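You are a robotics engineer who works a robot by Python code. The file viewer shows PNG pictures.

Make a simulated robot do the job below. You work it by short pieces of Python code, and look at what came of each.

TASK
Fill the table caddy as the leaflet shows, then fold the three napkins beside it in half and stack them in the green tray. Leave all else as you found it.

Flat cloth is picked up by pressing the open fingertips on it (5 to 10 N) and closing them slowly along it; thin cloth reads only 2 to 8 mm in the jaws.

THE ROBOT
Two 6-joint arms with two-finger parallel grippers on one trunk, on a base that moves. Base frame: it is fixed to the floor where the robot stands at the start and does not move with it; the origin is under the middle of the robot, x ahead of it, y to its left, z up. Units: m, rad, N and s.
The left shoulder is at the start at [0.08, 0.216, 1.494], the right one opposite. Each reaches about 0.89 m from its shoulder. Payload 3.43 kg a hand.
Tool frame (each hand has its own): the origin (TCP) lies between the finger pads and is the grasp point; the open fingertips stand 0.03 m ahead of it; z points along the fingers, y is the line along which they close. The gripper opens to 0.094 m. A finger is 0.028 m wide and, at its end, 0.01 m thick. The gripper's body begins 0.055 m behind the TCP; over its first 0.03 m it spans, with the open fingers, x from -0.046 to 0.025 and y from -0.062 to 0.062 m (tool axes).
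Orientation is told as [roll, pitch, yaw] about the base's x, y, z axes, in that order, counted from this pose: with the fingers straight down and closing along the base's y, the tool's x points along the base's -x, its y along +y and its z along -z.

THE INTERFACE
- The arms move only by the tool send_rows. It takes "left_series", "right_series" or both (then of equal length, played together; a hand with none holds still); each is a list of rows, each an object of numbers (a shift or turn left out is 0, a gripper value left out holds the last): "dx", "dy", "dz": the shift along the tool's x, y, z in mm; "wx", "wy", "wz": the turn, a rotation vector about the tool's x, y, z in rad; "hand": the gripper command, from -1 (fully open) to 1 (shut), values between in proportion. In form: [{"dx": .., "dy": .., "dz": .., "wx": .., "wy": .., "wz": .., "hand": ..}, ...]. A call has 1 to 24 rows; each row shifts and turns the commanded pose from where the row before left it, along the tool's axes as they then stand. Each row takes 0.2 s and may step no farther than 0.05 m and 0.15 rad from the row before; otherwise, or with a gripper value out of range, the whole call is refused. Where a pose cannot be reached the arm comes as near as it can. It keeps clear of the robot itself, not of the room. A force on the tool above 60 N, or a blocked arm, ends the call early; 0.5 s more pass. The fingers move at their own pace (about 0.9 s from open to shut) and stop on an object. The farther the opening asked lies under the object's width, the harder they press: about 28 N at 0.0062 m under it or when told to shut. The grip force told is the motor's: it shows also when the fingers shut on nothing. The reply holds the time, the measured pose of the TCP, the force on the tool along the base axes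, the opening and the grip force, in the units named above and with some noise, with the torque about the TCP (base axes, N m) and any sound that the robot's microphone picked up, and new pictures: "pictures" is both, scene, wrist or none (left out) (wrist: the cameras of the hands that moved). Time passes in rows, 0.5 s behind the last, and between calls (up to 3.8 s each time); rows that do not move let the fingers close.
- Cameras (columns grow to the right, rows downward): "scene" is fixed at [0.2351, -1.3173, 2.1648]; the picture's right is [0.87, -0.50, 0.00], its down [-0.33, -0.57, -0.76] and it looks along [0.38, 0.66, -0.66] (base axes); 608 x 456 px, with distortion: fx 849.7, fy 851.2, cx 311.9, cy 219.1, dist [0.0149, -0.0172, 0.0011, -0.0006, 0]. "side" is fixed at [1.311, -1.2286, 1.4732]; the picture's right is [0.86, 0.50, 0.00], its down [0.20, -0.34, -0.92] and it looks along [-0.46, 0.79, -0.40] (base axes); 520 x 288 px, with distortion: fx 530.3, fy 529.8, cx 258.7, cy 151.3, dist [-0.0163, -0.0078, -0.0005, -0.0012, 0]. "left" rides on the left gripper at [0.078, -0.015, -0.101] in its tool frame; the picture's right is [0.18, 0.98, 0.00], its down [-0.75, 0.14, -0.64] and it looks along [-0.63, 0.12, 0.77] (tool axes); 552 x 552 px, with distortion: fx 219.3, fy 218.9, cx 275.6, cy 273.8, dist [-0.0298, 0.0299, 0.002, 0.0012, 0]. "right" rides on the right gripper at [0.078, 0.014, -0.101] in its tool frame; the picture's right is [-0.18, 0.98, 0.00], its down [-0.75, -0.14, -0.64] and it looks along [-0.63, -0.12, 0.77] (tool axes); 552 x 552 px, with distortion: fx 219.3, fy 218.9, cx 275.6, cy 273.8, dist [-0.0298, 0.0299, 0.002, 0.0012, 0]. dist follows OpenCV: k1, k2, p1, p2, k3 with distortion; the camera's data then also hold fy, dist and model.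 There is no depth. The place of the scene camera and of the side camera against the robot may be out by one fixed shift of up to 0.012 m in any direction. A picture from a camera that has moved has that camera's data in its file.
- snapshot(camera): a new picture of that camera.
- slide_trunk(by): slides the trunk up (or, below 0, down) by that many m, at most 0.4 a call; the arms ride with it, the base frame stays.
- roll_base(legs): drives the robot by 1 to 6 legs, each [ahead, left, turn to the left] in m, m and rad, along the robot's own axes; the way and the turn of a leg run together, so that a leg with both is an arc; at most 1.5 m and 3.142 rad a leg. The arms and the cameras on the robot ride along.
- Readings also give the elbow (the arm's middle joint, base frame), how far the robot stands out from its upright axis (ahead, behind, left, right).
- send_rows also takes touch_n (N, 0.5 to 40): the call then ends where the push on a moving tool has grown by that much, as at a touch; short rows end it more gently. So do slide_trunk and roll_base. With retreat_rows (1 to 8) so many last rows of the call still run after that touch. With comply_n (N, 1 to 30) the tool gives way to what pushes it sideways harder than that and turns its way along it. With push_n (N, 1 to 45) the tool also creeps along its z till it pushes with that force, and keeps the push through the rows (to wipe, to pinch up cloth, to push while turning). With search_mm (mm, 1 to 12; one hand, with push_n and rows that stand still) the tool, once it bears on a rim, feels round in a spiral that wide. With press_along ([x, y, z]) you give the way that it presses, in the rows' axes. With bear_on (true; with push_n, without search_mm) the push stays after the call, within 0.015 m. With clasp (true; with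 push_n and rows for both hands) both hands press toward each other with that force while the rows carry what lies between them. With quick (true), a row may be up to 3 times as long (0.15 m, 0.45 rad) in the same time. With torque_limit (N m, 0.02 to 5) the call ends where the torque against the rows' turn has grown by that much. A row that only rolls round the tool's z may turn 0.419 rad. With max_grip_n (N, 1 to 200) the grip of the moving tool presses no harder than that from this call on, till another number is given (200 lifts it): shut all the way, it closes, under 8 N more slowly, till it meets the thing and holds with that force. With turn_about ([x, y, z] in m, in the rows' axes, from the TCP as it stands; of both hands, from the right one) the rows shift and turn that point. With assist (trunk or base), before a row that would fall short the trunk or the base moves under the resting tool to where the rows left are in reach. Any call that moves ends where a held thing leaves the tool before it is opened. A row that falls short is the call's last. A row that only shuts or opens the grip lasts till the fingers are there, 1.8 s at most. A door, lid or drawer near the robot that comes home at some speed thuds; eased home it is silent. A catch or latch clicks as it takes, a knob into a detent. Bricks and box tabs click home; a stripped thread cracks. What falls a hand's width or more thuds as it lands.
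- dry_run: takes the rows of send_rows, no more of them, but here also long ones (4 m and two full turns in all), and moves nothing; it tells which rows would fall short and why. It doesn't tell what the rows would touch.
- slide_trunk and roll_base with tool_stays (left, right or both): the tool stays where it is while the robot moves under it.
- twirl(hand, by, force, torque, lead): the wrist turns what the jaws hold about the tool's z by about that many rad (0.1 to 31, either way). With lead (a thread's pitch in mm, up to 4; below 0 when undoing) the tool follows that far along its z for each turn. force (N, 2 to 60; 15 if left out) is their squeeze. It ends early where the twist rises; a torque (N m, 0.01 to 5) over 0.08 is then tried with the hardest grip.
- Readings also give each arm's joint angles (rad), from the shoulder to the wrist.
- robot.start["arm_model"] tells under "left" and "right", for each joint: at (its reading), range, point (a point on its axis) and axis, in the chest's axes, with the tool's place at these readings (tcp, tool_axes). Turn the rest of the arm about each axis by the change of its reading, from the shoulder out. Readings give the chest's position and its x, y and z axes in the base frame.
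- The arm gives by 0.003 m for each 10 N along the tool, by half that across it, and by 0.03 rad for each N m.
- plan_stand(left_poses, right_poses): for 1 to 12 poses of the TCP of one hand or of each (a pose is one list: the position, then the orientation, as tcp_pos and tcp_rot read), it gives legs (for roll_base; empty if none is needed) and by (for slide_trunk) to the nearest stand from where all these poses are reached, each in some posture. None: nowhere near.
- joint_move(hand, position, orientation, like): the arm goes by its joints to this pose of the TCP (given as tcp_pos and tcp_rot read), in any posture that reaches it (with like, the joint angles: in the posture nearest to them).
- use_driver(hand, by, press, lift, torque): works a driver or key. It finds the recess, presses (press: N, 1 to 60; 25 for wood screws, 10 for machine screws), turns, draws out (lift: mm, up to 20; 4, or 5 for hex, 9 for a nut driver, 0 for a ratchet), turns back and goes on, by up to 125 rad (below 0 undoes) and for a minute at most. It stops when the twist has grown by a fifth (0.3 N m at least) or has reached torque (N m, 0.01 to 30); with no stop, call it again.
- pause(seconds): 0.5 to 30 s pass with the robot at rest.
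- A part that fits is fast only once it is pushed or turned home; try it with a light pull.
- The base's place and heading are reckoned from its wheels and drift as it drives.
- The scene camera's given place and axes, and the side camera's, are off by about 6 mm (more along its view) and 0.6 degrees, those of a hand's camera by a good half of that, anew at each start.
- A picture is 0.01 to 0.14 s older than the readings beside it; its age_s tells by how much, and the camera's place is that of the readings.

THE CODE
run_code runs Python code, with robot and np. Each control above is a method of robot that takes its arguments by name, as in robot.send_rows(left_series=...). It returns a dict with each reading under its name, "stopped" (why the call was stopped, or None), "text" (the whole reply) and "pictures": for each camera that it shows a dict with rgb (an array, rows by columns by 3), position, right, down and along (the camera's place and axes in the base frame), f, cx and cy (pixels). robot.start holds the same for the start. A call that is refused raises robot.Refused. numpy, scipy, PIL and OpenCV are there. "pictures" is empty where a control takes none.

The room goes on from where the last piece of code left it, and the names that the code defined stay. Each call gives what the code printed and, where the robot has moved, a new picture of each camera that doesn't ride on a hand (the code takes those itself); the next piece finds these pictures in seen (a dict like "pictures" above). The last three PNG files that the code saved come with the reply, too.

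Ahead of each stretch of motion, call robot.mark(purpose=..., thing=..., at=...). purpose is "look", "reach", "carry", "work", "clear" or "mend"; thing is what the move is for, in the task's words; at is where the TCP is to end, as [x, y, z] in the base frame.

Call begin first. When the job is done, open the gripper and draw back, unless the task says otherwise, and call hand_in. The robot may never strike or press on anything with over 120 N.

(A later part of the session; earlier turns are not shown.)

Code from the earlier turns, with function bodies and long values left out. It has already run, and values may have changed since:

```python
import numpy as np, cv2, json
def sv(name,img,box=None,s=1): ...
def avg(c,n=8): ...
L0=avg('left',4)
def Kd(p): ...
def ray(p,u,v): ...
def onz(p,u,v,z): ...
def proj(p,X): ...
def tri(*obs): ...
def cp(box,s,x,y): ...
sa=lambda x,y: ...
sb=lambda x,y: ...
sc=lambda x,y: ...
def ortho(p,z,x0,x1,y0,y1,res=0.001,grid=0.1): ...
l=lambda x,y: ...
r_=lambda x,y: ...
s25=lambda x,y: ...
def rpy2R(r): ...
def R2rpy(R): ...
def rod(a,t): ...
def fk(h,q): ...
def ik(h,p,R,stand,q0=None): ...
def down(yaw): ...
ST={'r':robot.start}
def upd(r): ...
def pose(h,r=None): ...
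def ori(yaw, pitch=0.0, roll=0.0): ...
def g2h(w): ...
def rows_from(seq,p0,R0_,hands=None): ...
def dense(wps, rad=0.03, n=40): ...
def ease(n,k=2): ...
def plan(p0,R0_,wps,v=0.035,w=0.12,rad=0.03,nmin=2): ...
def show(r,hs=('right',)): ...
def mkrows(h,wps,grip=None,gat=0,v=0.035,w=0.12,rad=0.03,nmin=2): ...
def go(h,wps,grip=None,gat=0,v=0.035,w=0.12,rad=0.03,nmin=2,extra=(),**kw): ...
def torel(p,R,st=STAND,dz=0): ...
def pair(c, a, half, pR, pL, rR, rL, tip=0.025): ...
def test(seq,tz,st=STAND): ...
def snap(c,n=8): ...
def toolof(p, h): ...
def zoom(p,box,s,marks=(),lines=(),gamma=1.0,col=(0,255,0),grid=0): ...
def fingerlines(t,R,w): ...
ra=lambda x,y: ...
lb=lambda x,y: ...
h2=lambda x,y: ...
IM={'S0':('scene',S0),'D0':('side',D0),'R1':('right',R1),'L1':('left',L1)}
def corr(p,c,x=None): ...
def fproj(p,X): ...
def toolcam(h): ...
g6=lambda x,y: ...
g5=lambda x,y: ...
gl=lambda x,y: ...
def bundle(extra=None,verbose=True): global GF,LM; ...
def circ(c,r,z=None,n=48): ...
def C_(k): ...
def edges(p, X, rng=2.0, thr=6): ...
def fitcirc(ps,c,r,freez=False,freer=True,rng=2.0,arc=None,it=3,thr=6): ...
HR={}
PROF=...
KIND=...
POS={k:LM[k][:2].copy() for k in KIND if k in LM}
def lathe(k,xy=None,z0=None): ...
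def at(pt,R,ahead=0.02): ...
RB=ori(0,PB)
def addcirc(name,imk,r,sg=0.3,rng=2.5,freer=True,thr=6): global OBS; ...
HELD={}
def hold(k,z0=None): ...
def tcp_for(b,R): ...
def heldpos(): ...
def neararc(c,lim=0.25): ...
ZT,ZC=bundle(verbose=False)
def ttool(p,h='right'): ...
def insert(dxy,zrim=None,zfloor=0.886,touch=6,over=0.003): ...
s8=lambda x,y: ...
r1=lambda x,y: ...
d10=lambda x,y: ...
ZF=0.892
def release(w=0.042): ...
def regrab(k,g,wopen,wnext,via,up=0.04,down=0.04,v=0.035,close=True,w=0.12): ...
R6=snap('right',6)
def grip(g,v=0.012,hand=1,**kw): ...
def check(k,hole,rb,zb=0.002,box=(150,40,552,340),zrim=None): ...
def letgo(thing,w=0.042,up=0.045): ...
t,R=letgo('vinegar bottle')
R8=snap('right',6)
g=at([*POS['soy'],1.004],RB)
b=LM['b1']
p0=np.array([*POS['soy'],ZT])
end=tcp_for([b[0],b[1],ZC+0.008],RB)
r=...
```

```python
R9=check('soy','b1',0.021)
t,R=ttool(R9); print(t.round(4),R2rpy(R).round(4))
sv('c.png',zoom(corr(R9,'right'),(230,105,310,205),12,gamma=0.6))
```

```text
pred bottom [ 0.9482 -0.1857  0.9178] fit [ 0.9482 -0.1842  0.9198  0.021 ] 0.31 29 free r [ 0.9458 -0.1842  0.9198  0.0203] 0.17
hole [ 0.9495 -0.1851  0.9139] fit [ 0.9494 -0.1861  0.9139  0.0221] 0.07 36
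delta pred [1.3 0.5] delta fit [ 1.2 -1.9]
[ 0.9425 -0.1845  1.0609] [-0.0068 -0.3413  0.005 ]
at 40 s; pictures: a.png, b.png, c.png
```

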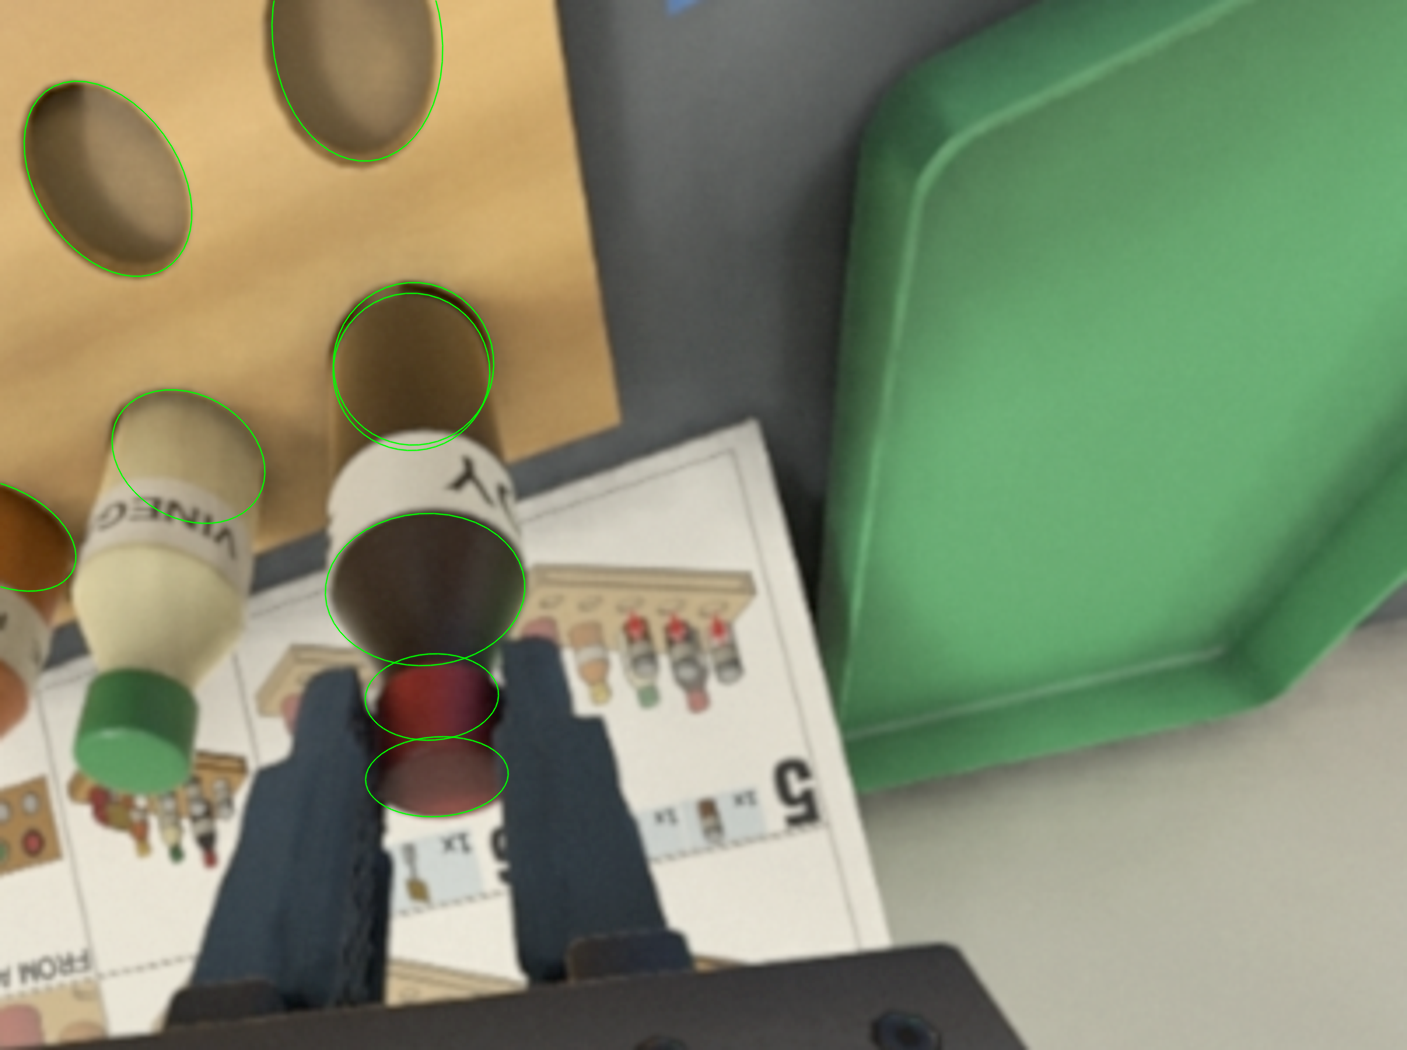

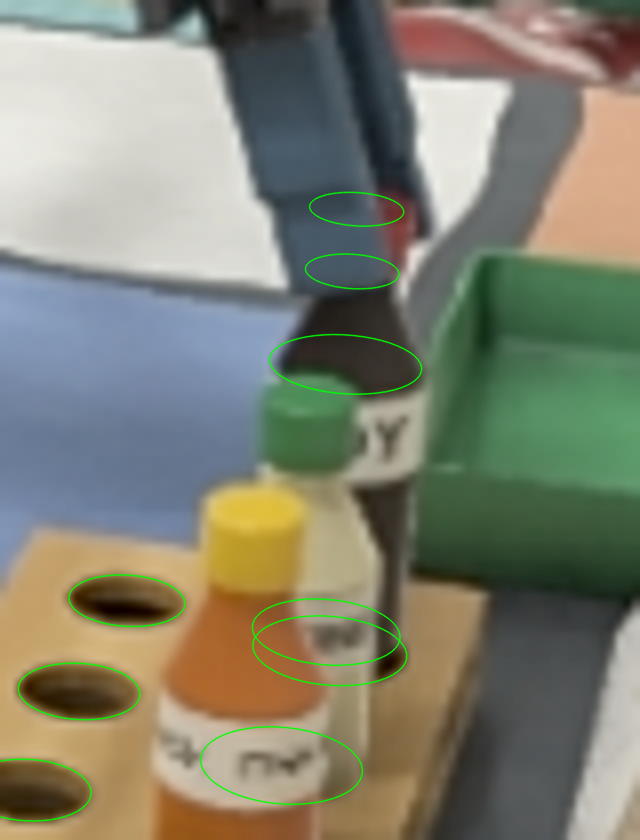

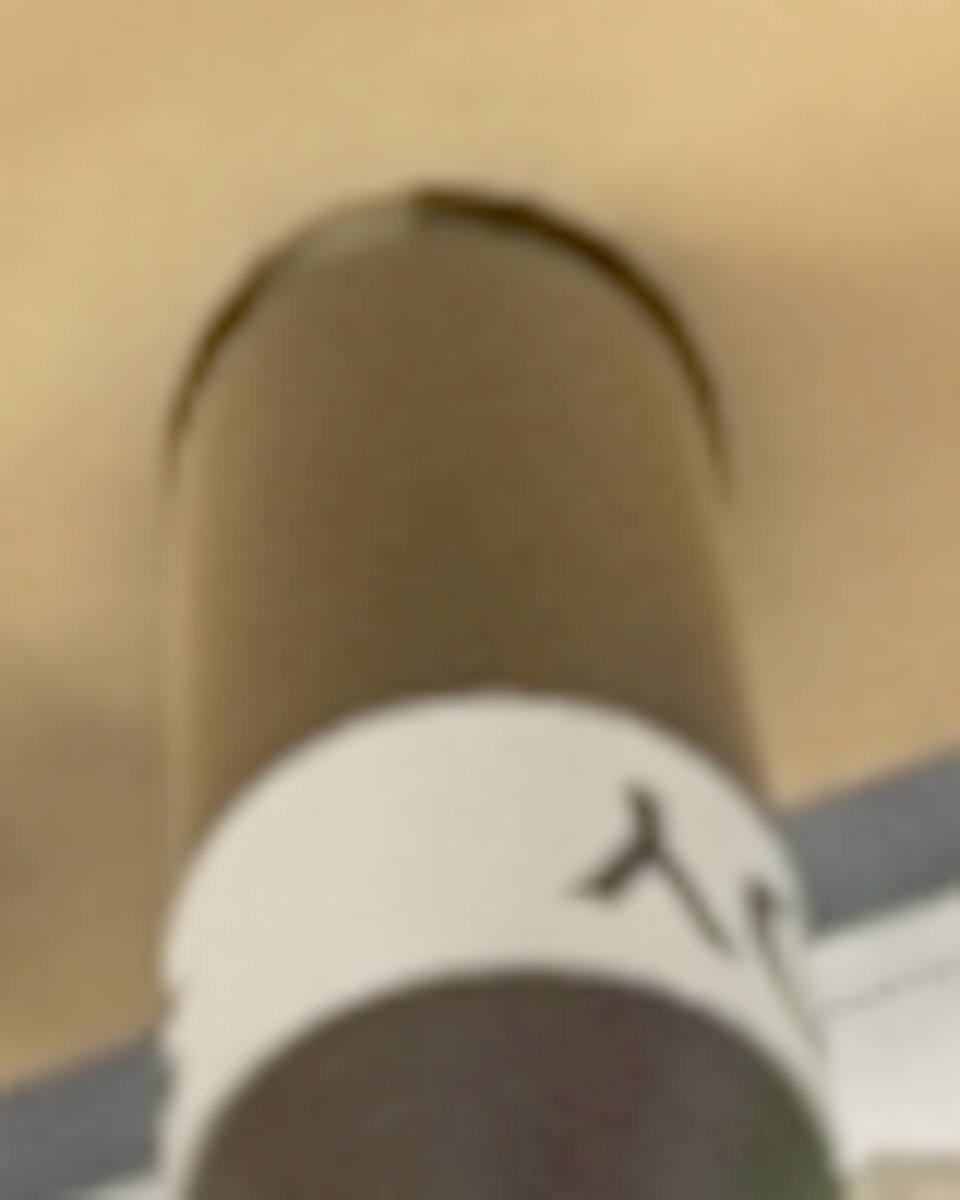

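```python
r=insert((0.0008,-0.0005),zfloor=ZF)
# refine the pot and lid from the pictures taken so far
print(fitcirc([C_('R1'),C_('R6'),C_('R8'),C_('S0')],[0.7415,-0.3795,0.944],0.018,freez=True,rng=3))
print(fitcirc([C_('R1'),C_('R6'),C_('R8'),C_('S0')],[0.7415,-0.3795,0.944],0.0237,freez=True,rng=3))
print(fitcirc([C_('R1'),C_('R8'),C_('S0')],[0.7205,-0.283,0.889],0.024,freez=True,rng=3))
```

```text
t 41.9 stopped None
right [0.9436, -0.1855, 1.0354] [-0.007, -0.342, 0.005] F [2.3, 1.1, 3.5] w 0.0251 g 28.3
  | right joints allow a turn about the tool's z of: [2.793, -3.142]
  | stops so far: 1
bottom [ 0.9494 -0.1866  0.8923]
(array([ 0.74139252, -0.37943597,  0.94482907,  0.01966945]), 0.18383894198480755, 294)
(array([ 0.74151734, -0.37944703,  0.94503785,  0.02406732]), 0.20129095848294656, 294)
(array([ 0.720295  , -0.28381159,  0.89189293,  0.02400916]), 0.20434732760509255, 188)
at 42 s; pictures: scene, side
```

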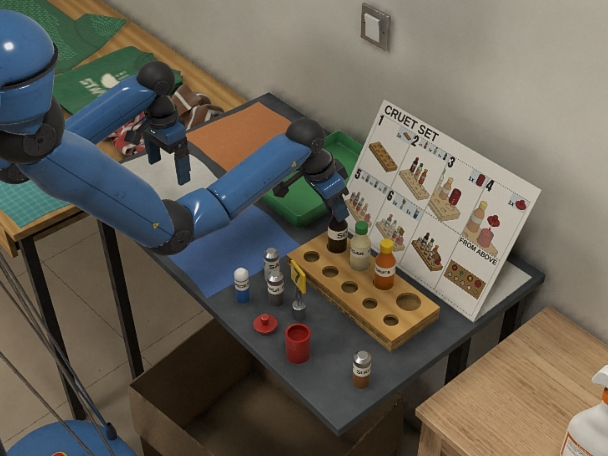

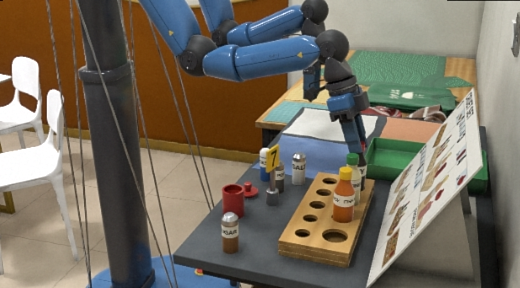

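```python
POS['pot']=np.array([0.7415,-0.3794]); POS['lid']=np.array([0.7203,-0.2838])
PROF['pot']=[(0.024,0.002),(0.024,0.0648),(0.0197,0.0648)]
def boxpts(x0,x1,y0,y1,z0,z1,d=0.005):
    g=[np.linspace(a,b,max(2,int(np.ceil((b-a)/d))+1)) for a,b in((x0,x1),(y0,y1),(z0,z1))]
    P=np.stack(np.meshgrid(*g,indexing='ij'),-1).reshape(-1,3)
    m=np.zeros(len(P),bool)
    for i,(a,b) in enumerate(((x0,x1),(y0,y1),(z0,z1))): m|=np.isclose(P[:,i],a)|np.isclose(P[:,i],b)
    return P[m]
def handpts(w,h='right'):
    o={}
    f=np.vstack([boxpts(-0.014,0.014,w/2,w/2+0.0115,0.008,0.03,0.004),boxpts(-0.014,0.014,w/2,w/2+0.018,-0.055,0.008,0.004),boxpts(-0.02,0.02,w/2,w/2+0.016,-0.075,-0.052)])
    o['finger']=np.vstack([f,f*[1,-1,1]])
    o['body']=np.vstack([boxpts(-0.046,0.025,-0.052,0.052,-0.085,-0.055,0.008),boxpts(-0.046,0.04,-0.045,0.045,-0.14,-0.085,0.01),boxpts(-0.04,0.04,-0.04,0.04,-0.24,-0.14,0.01)])
    cy=0.015 if h=='right' else -0.015
    o['cam']=boxpts(0.065,0.11,cy-0.022,cy+0.022,-0.13,-0.088,0.008)
    return o
def sd_cyl(P,c,r,z0,z1):
    a=np.linalg.norm(P[:,:2]-np.array(c)[:2],axis=1)-r; b=np.maximum(z0-P[:,2],P[:,2]-z1)
    return np.hypot(np.maximum(a,0),np.maximum(b,0))+np.minimum(np.maximum(a,b),0)
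def sd_box(P,c,R,half):
    q=np.abs((P-c)@R)-half; return np.linalg.norm(np.maximum(q,0),axis=1)+np.minimum(q.max(1),0)
BASEZ={k:ZT for k in KIND}
for k,hh in(('chili','b3'),('vin','b2'),('soy','b1')): POS[k]=LM[hh][:2].copy(); BASEZ[k]=ZF
POS['stand']=np.array([0.792,-0.2938]); FLAGYAW=[0.0]
def obstacles(skip=()):
    O={}
    for k in KIND:
        if k in skip: continue
        c=POS[k];z=BASEZ[k];kd=KIND[k]
        if kd=='bottle': O[k]=lambda P,c=c,z=z:np.minimum.reduce([sd_cyl(P,c,0.0215,z,z+0.095),sd_cyl(P,c,0.017,z,z+0.106),sd_cyl(P,c,0.013,z,z+0.133)])
        elif kd=='stand': O[k]=lambda P,c=c,z=z:np.minimum.reduce([sd_cyl(P,c,0.014,z,z+0.036),sd_cyl(P,c,0.006,z,z+0.1),sd_box(P,np.array([*c,z+0.116]),rod([0,0,1],FLAGYAW[0]),np.array([0.004,0.025,0.024]))])
        else:
            r,hh={'shaker':(0.0165,0.082),'pot':(0.024,0.065),'lid':(0.024,0.031),'picks':(0.0145,0.085)}[kd]
            O[k]=lambda P,c=c,z=z,r=r,hh=hh:sd_cyl(P,c,r,z,z+hh)
    cc=(LM['A']+LM['B']+LM['C']+LM['D'])/4; O['caddy']=lambda P:sd_box(P,np.array([cc[0],cc[1],(ZT+ZC)/2]),rod([0,0,1],0.181),np.array([0.068,0.16,0.017]))
    a,b,c,d=[LM[q] for q in('lfBL','lfBR','lfTL','lfTR')]; e1=(b-a)/np.linalg.norm(b-a); e2=c-a; e2-=e1*(e1@e2); H=np.linalg.norm(e2); e2/=H
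    O['leaflet']=lambda P:sd_box(P,(a+b+c+d)/4,np.array([e1,e2,np.cross(e1,e2)]).T,np.array([0.212,H/2,0.003]))
    O['table']=lambda P:P[:,2]-ZT
    return O
def clear(seq,w,skip=(),h='right',thr=0.03,heldk=None,extraO=None):
    O=obstacles(skip); O.update(extraO or {}); H=handpts(w,h); best={}
    for i,(t,R) in enumerate(seq):
        parts={n:P@R.T+t for n,P in H.items()}
        if heldk:
            b=t+R@HELD['o']; parts['held']=np.vstack([circ(b+[0,0,z],r_,n=24) for r_,z0 in PROF[KIND[heldk]][:1] for z in np.arange(0,PROF[KIND[heldk]][1][1],0.01)])
        for n,P in parts.items():
            for k,f in O.items():
                d=f(P).min()
                if d<best.get((n,k),(thr,))[0]: best[(n,k)]=(round(float(d),4),i)
    return best
def curstand():
    r=ST['r']; c=r['chest position']; ax=r['chest axes']; return (c[0],c[1],np.arctan2(ax[0][1],ax[0][0]),c[2])
for yaw,pit in((0.45,0.5),(0.6,0.55),(0.3,0.45),(0.6,0.65)):
    Rp=ori(yaw,pit); a=at([*POS['pot'],0.933],Rp); b=at([*LM['b4'][:2],0.945],Rp)
    q,e,pts=ik('right',*b,curstand())
    print(yaw,pit,round(e,4),q.round(2),clear([a],0.066,['pot']),clear([b],0.058,['pot']))
```

```text
0.45 0.5 0.0 [ 0.57  0.61  0.    0.84  0.38 -1.11 -0.88] {} {('finger', 'chili'): (0.0043, 0), ('finger', 'caddy'): (0.0156, 0), ('body', 'chili'): (0.0126, 0)}
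0.6 0.55 0.0 [ 0.6   0.65  0.    0.75  0.49 -1.11 -1.11] {} {('finger', 'chili'): (0.0067, 0), ('finger', 'caddy'): (0.0152, 0), ('body', 'chili'): (0.021, 0)}
0.3 0.45 0.0 [ 0.53  0.59  0.    0.88  0.27 -1.11 -0.66] {} {('finger', 'chili'): (0.0031, 0), ('finger', 'caddy'): (0.016, 0), ('body', 'chili'): (0.0088, 0)}
0.6 0.65 0.0 [ 0.63  0.61  0.    0.77  0.61 -1.07 -1.19] {} {('finger', 'chili'): (0.0066, 0), ('finger', 'caddy'): (0.0146, 0), ('body', 'chili'): (0.0285, 0), ('cam', 'sugar'): (0.028, 0)}
at 42 s; pictures: none, as the robot has not moved
```

```python
for yaw,pit,rol in((0.75,0.6,0),(0.85,0.6,0),(0.85,0.7,0),(1.0,0.7,0),(-0.6,0.45,0),(-0.9,0.45,0)):
    Rp=ori(yaw,pit,rol); a=at([*POS['pot'],0.933],Rp); b=at([*LM['b4'][:2],0.945],Rp)
    q,e,pts=ik('right',*b,curstand())
    print(yaw,pit,round(e,4),q.round(2),clear([a],0.066,['pot']),clear([b],0.058,['pot']))
```

```text
0.75 0.6 0.0 [ 0.63  0.72  0.    0.59  0.61 -1.11 -1.35] {} {('finger', 'chili'): (0.0081, 0), ('finger', 'caddy'): (0.0149, 0)}
0.85 0.6 0.0 [ 0.64  0.84  0.    0.37  0.65 -1.08 -1.52] {} {('finger', 'chili'): (0.0104, 0), ('finger', 'caddy'): (0.0149, 0)}
0.85 0.7 0.0007 [ 0.67  0.89  0.    0.22  0.8  -1.03 -1.67] {} {('finger', 'chili'): (0.0104, 0), ('finger', 'caddy'): (0.0144, 0), ('cam', 'sugar'): (0.0255, 0)}
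1.0 0.7 0.014 [ 0.67  0.9   0.    0.22  0.77 -1.09 -1.77] {} {('finger', 'chili'): (0.0151, 0), ('finger', 'caddy'): (0.0144, 0)}
-0.6 0.45 0.0 [ 0.38  0.57  0.    0.92 -0.22 -1.09  0.53] {('finger', 'stand'): (0.0262, 0), ('body', 'stand'): (0.0244, 0)} {('finger', 'chili'): (-0.0068, 0), ('finger', 'caddy'): (0.016, 0), ('body', 'chili'): (-0.0121, 0)}
-0.9 0.45 0.0 [ 0.34  0.65  0.    0.78 -0.36 -1.13  0.92] {('finger', 'stand'): (0.0231, 0), ('body', 'stand'): (0.0221, 0)} {('finger', 'chili'): (-0.0066, 0), ('finger', 'caddy'): (0.016, 0), ('body', 'chili'): (-0.0098, 0), ('cam', 'vin'): (0.0145, 0), ('cam', 'chili'): (0.029, 0)}
at 42 s; pictures: none, as the robot has not moved
```

```python
RP=ori(0.7,0.55); g=at([*POS['pot'],0.933],RP)
t,R=pose('right')
wps=[(t+[-0.005,0,0.05],RB),(np.array([0.79,-0.37,1.08]),ori(0.5,0.5)),(g[0]+[0,0,0.06],RP),(g[0]+[0,0,0.012],RP)]
seq=plan(t,R,wps,0.036,0.12,0.03); print(len(seq),clear(seq[3:],0.066))
print(robot.dry_run(right_series=rows_from(seq,t,R))['text'])
t,R=letgo('soy bottle')
robot.mark(purpose='reach',thing='red pot',at=g[0].round(3).tolist())
r=go('right',wps,grip=0.066,gat=4,v=0.036,rad=0.03)
R10=snap('right',8); IM['R10']=('right',R10)
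sv('a.png',zoom(C_('R10'),(100,20,552,340),3.3,lines=lathe('pot')+lathe('lid'),gamma=0.8))
```

```text
14 {('finger', 'stand'): (0.0248, 6), ('finger', 'pot'): (0.009, 9)}
every row is in reach
t 43.5 stopped None
right [0.9444, -0.1855, 1.035] [-0.007, -0.339, 0.005] F [2.9, 1.3, -1.1] w 0.0419 g 0.2
  | left_mean force: [0.22, 0.81, -0.65]
  | right_mean force: [2.7, 1.3, -1.16]
  | right joints allow a turn about the tool's z of: [2.793, -3.142]
  | stops so far: 1
t 46.7 stopped None
right [0.7325, -0.3856, 0.9574] [-0.002, -0.552, 0.702] F [-0.1, 1.7, 0.6] w 0.066 g 0.0
  | right joints allow a turn about the tool's z of: [4.189, -1.745]
  | stops so far: 1
at 47 s; pictures: scene, side, a.png
```

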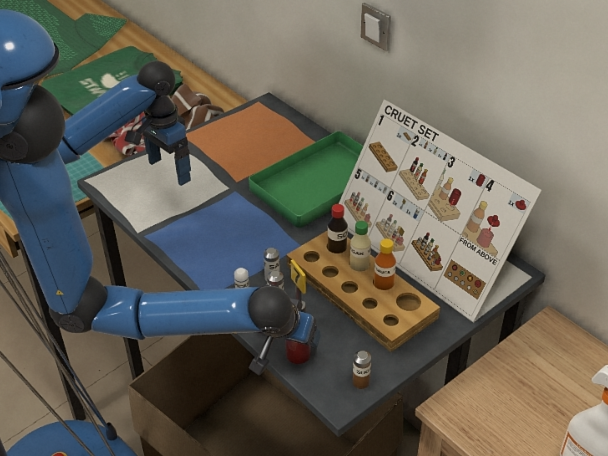

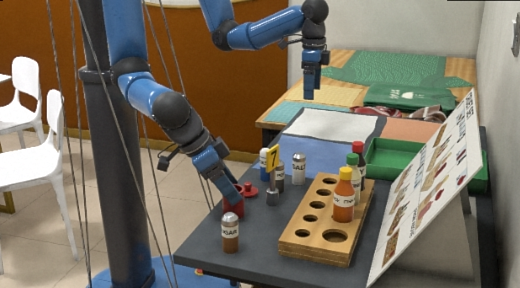

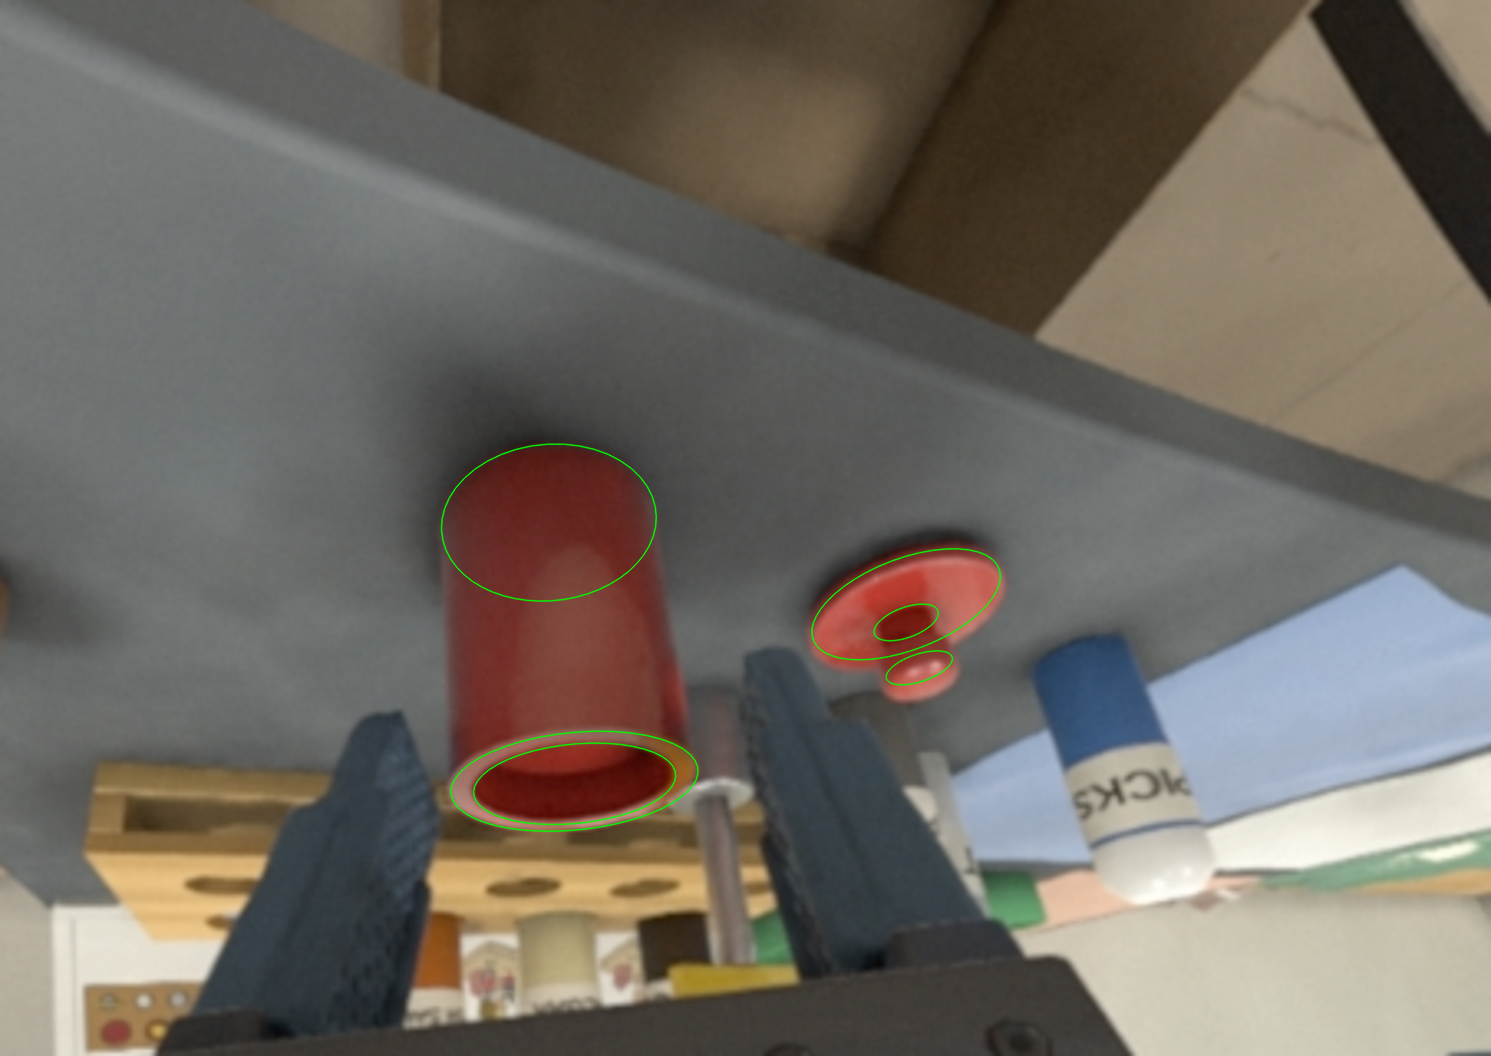

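```python
r=grip(g)
assert 0.043<r['right_gripper_width']<0.052
hold('pot'); b=LM['b4']; p0=np.array([*POS['pot'],ZT])
end=tcp_for([b[0],b[1],ZC+0.008],RP)
wps=[tcp_for(p0+[0.005,0,0.055],RP),tcp_for([b[0]-0.005,b[1],ZC+0.024],RP),end]
seq=plan(*pose('right'),wps,0.033,0.12,0.025); print(clear(seq[2:],0.048,['pot'],heldk='pot'))
robot.mark(purpose='carry',thing='red pot',at=(end[0]-[0,0,0.03]).round(3).tolist())
r=go('right',wps,v=0.033,rad=0.025)
R11=check('pot','b4',0.024,box=(120,80,480,340))
t,R=ttool(R11); hb=t+R@HELD['o']
print(fitcirc([corr(R11,'right')],hb+[0,0,0.0648],0.024,freer=False),r['chest position'],r['right_joint angles'])
```

```text
t 48.7 stopped None
right [0.7338, -0.386, 0.9506] [-0.002, -0.551, 0.7] F [0.0, 3.2, -0.6] w 0.0472 g 27.7
  | left_mean force: [-0.33, 0.3, -0.68]
  | right_mean force: [-0.23, 3.02, -0.87]
  | right joints allow a turn about the tool's z of: [4.189, -1.745]
  | stops so far: 1
{('finger', 'stand'): (0.0269, 1), ('held', 'caddy'): (0.0078, 9), ('finger', 'chili'): (0.0112, 8), ('held', 'chili'): (0.0248, 7)}
t 51.6 stopped None
right [0.9809, -0.4055, 0.9929] [-0.004, -0.55, 0.7] F [0.4, 1.1, -1.6] w 0.0472 g 28.1
  | right joints allow a turn about the tool's z of: [4.189, -1.745]
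  | stops so far: 1
pred bottom [ 0.9887 -0.3982  0.9227] fit [ 0.9884 -0.3984  0.9247  0.024 ] 0.09 36 free r [ 0.9887 -0.3983  0.9247  0.0242] 0.09
hole [ 0.9886 -0.3981  0.9136] fit [ 0.9893 -0.3979  0.9136  0.0252] 0.07 35
delta pred [-0.2  0. ] delta fit [0.9 0.5]
(array([ 0.98682862, -0.39906199,  0.98754174,  0.02399985]), 0.19474031344613088, 65) [0.242, -0.0842, 1.4941] [0.614, 0.651, 0.0, 0.846, 0.503, -1.246, -1.166]
at 52 s; pictures: scene, side, a.png, b.png
```

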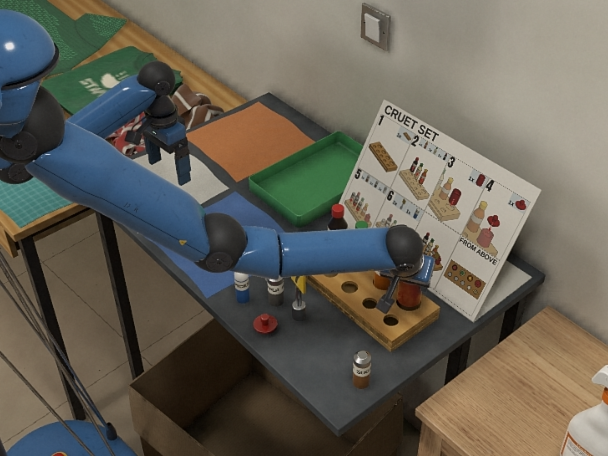

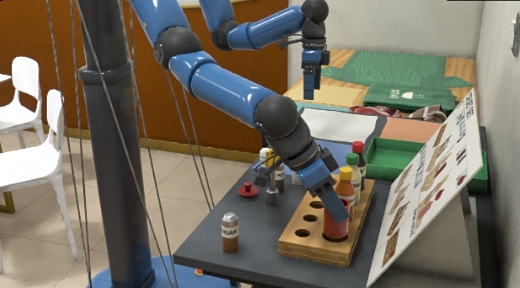

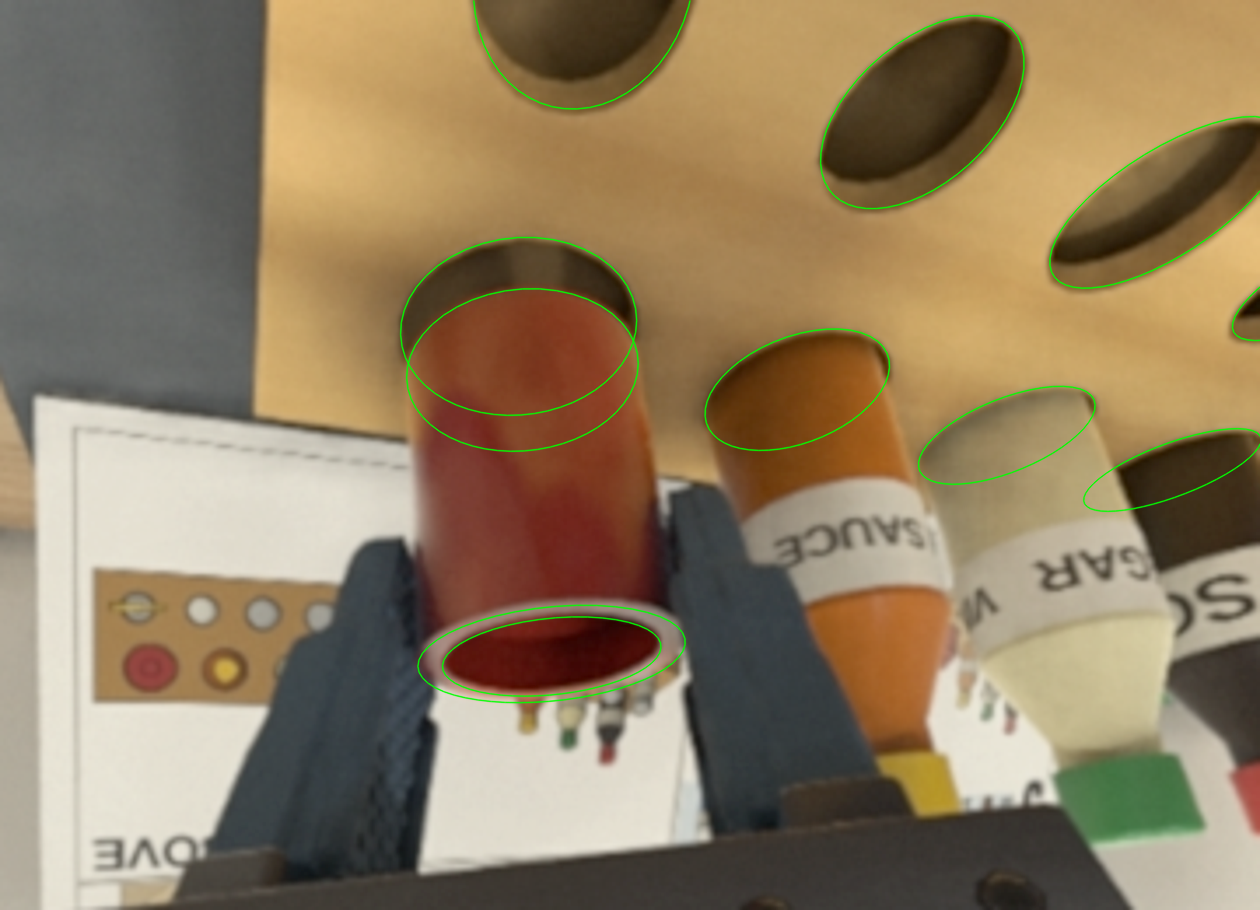

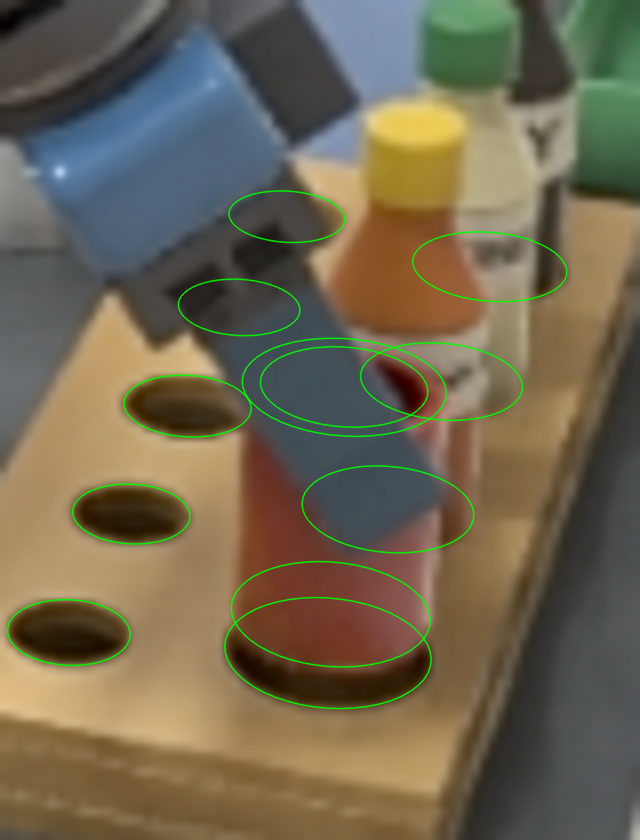

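```python
r=insert((0.0003,0.0002),zfloor=ZF)
print(fitcirc([C_('R1'),C_('R10'),C_('S0')],[0.7203,-0.2838,0.911],0.008,freez=True,rng=2.5,thr=3))
print(fitcirc([C_('R1'),C_('R10'),C_('R8'),C_('S0')],[0.7203,-0.2838,0.891],0.024,freez=True,rng=2))
PROF['lid']=[(0.018,0.0),(0.024,0.007),(0.024,0.012),(0.008,0.015),(0.008,0.031)]
sv('a.png',zoom(C_('R10'),(330,165,420,245),12,lines=lathe('lid'),gamma=0.7))
sv('b.png',zoom(C_('L0') if 'L0' in IM else L0,(0,260,70,310),14,gamma=0.7))
Dd=snap('side',8); sv('c.png',zoom(corr(Dd,'side'),(230,170,275,205),22,lines=lathe('lid'),gamma=0.7))
```

```text
t 54.7 stopped stopped in row 11 (right hand): the force on the tool changed by as much as was asked; the commanded pose now lies on the row's line, as far along as the tool got
right [0.9809, -0.4051, 0.9625] [0.0, -0.551, 0.7] F [0.4, 1.9, 0.2] w 0.0472 g 27.9
  | right joints allow a turn about the tool's z of: [4.189, -1.745]
  | stops so far: 1
  | stopped in row 11 (right hand): the force on the tool changed by as much as was asked; the commanded pose now lies on the row's line, as far along as the tool got
bottom [ 0.9885 -0.3984  0.892 ]
(array([ 0.72109812, -0.28237684,  0.90942922,  0.00884644]), 0.30899173922889733, 220)
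(array([ 0.72088832, -0.28306998,  0.89059943,  0.02407365]), 0.24743651747146916, 256)
at 55 s; pictures: scene, side, a.png, b.png, c.png
```

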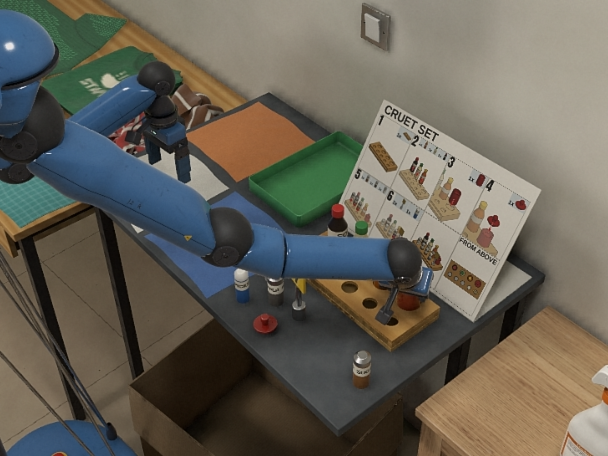

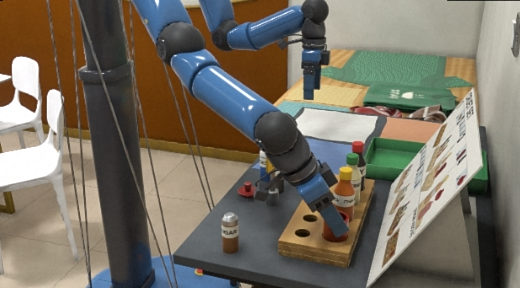

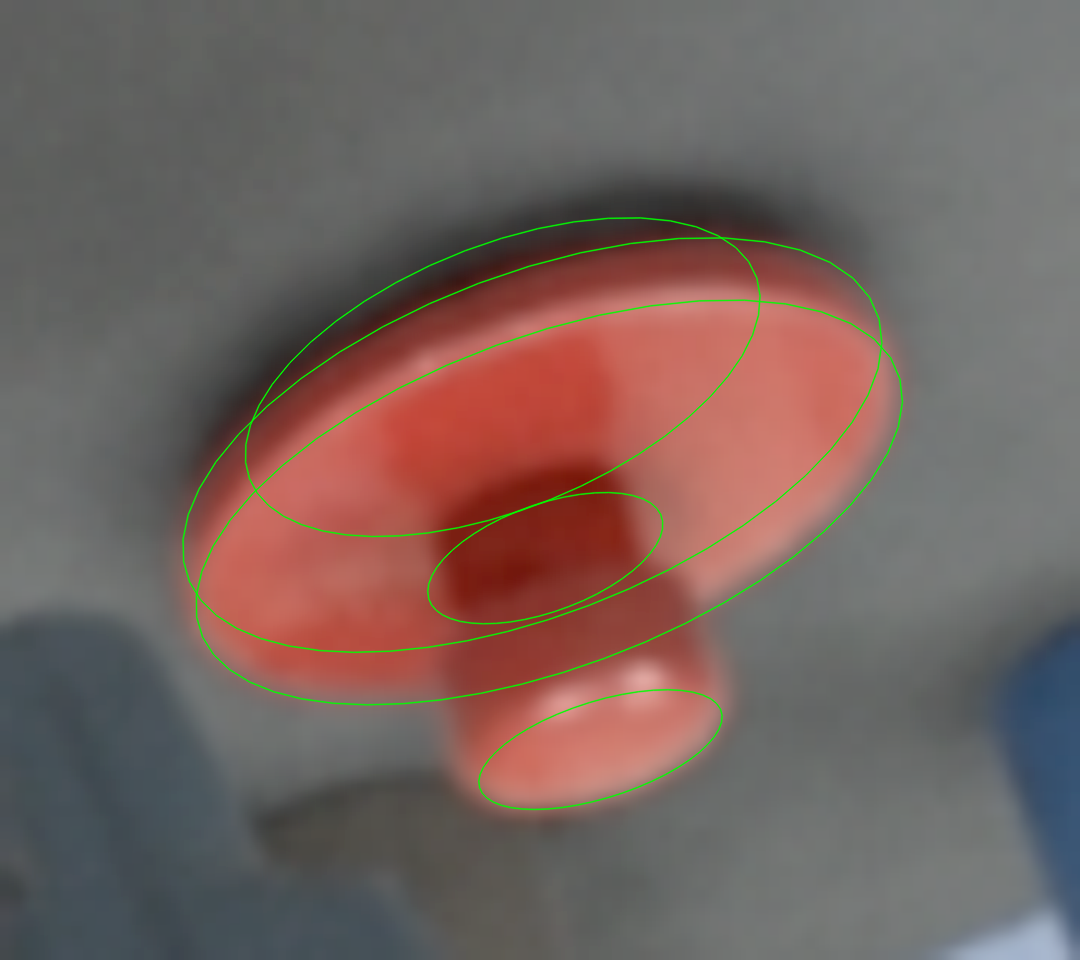

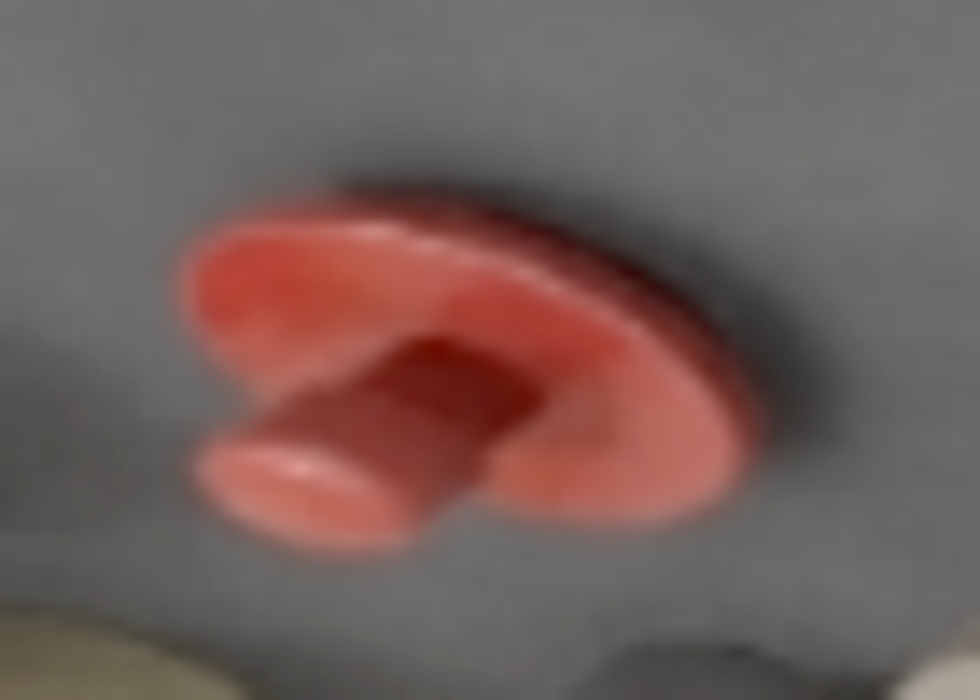

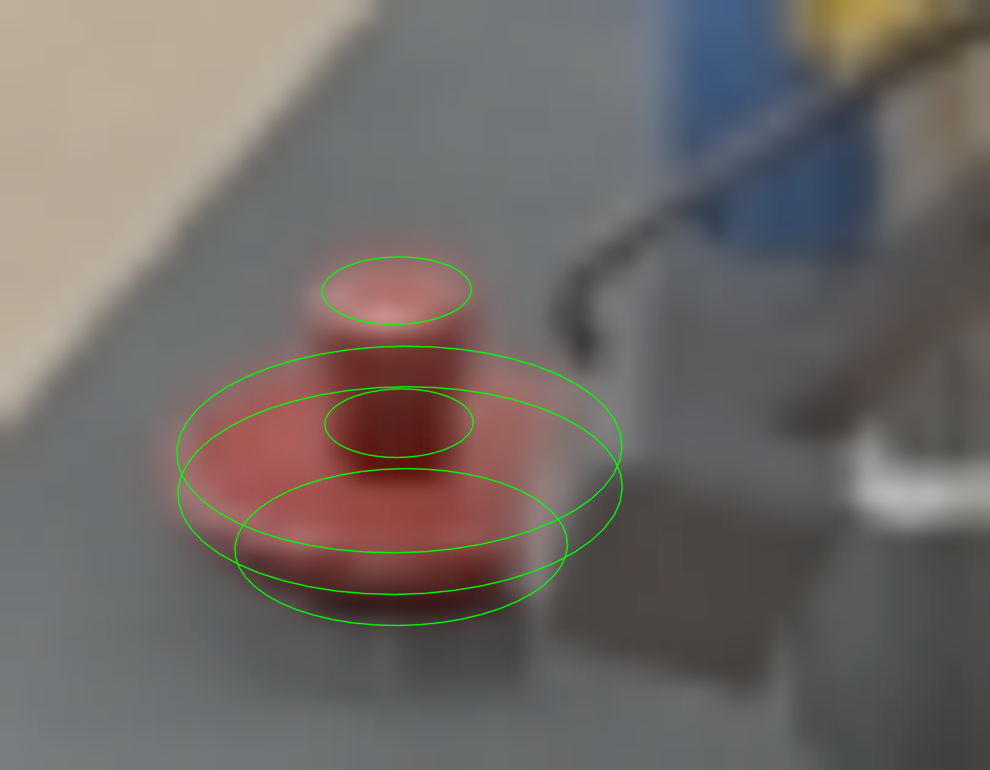

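```python
POS['pot']=np.array([0.9886,-0.3983]); BASEZ['pot']=ZF; POS['lid']=np.array([0.7204,-0.2835])
PROF['lid']=[(0.024,0.007),(0.024,0.011),(0.007,0.011),(0.009,0.030)]
print('picks',tri((C_('S0'),*cp((215,215),5,131,277)),(C_('R10'),*cp((100,20),3.3,1160,890))))
RL=ori(0.1,0.35); g=at([*POS['lid'],0.9075],RL,0.021)
t,R=pose('right')
wps=[(t+[-0.008,-0.008,0.05],RP),(np.array([0.77,-0.39,1.01]),ori(0.2,0.38)),(g[0]+[0,-0.003,0.055],RL),(g[0]+[0,0,0.010],RL)]
seq=plan(t,R,wps,0.036,0.12,0.03); print(len(seq),clear(seq,0.056,['lid']),g)
print(robot.dry_run(right_series=rows_from(seq,t,R))['text'])
```

```text
picks (array([ 0.71825346, -0.18917375,  0.96072551]), [0.0004, 0.0004])
14 {('finger', 'chili'): (0.0102, 0), ('finger', 'pot'): (0.0036, 0), ('finger', 'caddy'): (0.0269, 0), ('finger', 'stand'): (0.0146, 8), ('finger', 'pepper'): (0.0231, 11), ('finger', 'table'): (0.0241, 13)} (array([ 0.71323512, -0.28421889,  0.92722683]), array([[-0.93467976, -0.09983342,  0.34118475],
       [-0.09378079,  0.99500417,  0.03423266],
       [-0.34289781,  0.        , -0.93937271]]))
every row is in reach
at 55 s; pictures: scene, side
```

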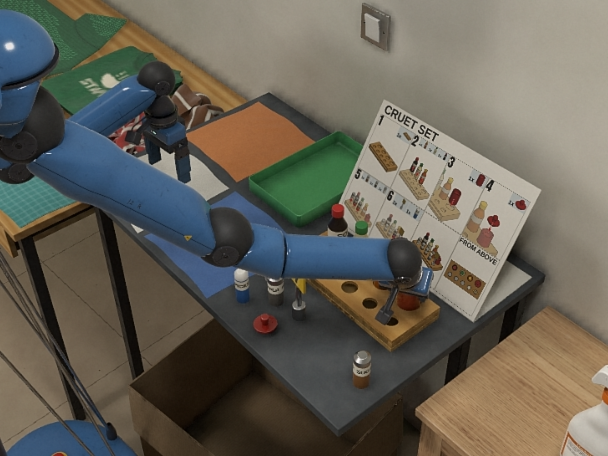

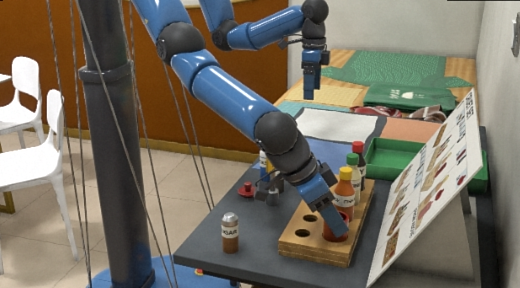

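```python
POS['picks']=np.array([0.7183,-0.1892])
wps[1]=(np.array([0.755,-0.395,1.01]),ori(0.2,0.38))
t,R=letgo('red pot',0.056)
robot.mark(purpose='reach',thing='lid of the red pot',at=g[0].round(3).tolist())
r=go('right',wps,grip=0.036,gat=4,v=0.036,rad=0.03)
R12=snap('right',8); IM['R12']=('right',R12)
sv('a.png',zoom(C_('R12'),(150,60,500,340),4,lines=lathe('lid')+lathe('pepper')+lathe('picks')+lathe('stand'),gamma=0.8))
print(fitcirc([C_('R12')],[*POS['lid'],ZT+0.011],0.024,rng=2))
```

```text
t 55.5 stopped None
right [0.9812, -0.405, 0.9621] [0.0, -0.55, 0.7] F [0.1, 2.0, -0.4] w 0.0564 g 0.0
  | left_mean force: [0.22, 0.25, -0.1]
  | right_mean force: [0.15, 1.88, 0.04]
  | right joints allow a turn about the tool's z of: [4.189, -1.745]
  | stops so far: 1
t 58.8 stopped None
right [0.7129, -0.2838, 0.9358] [0.002, -0.351, 0.098] F [-0.3, 0.1, 1.6] w 0.0363 g 0.1
  | right joints allow a turn about the tool's z of: [3.142, -2.793]
  | stops so far: 1
(array([ 0.7200761 , -0.28335679,  0.8911387 ,  0.02409671]), 0.2412818697512257, 69)
at 59 s; pictures: scene, side, a.png
```

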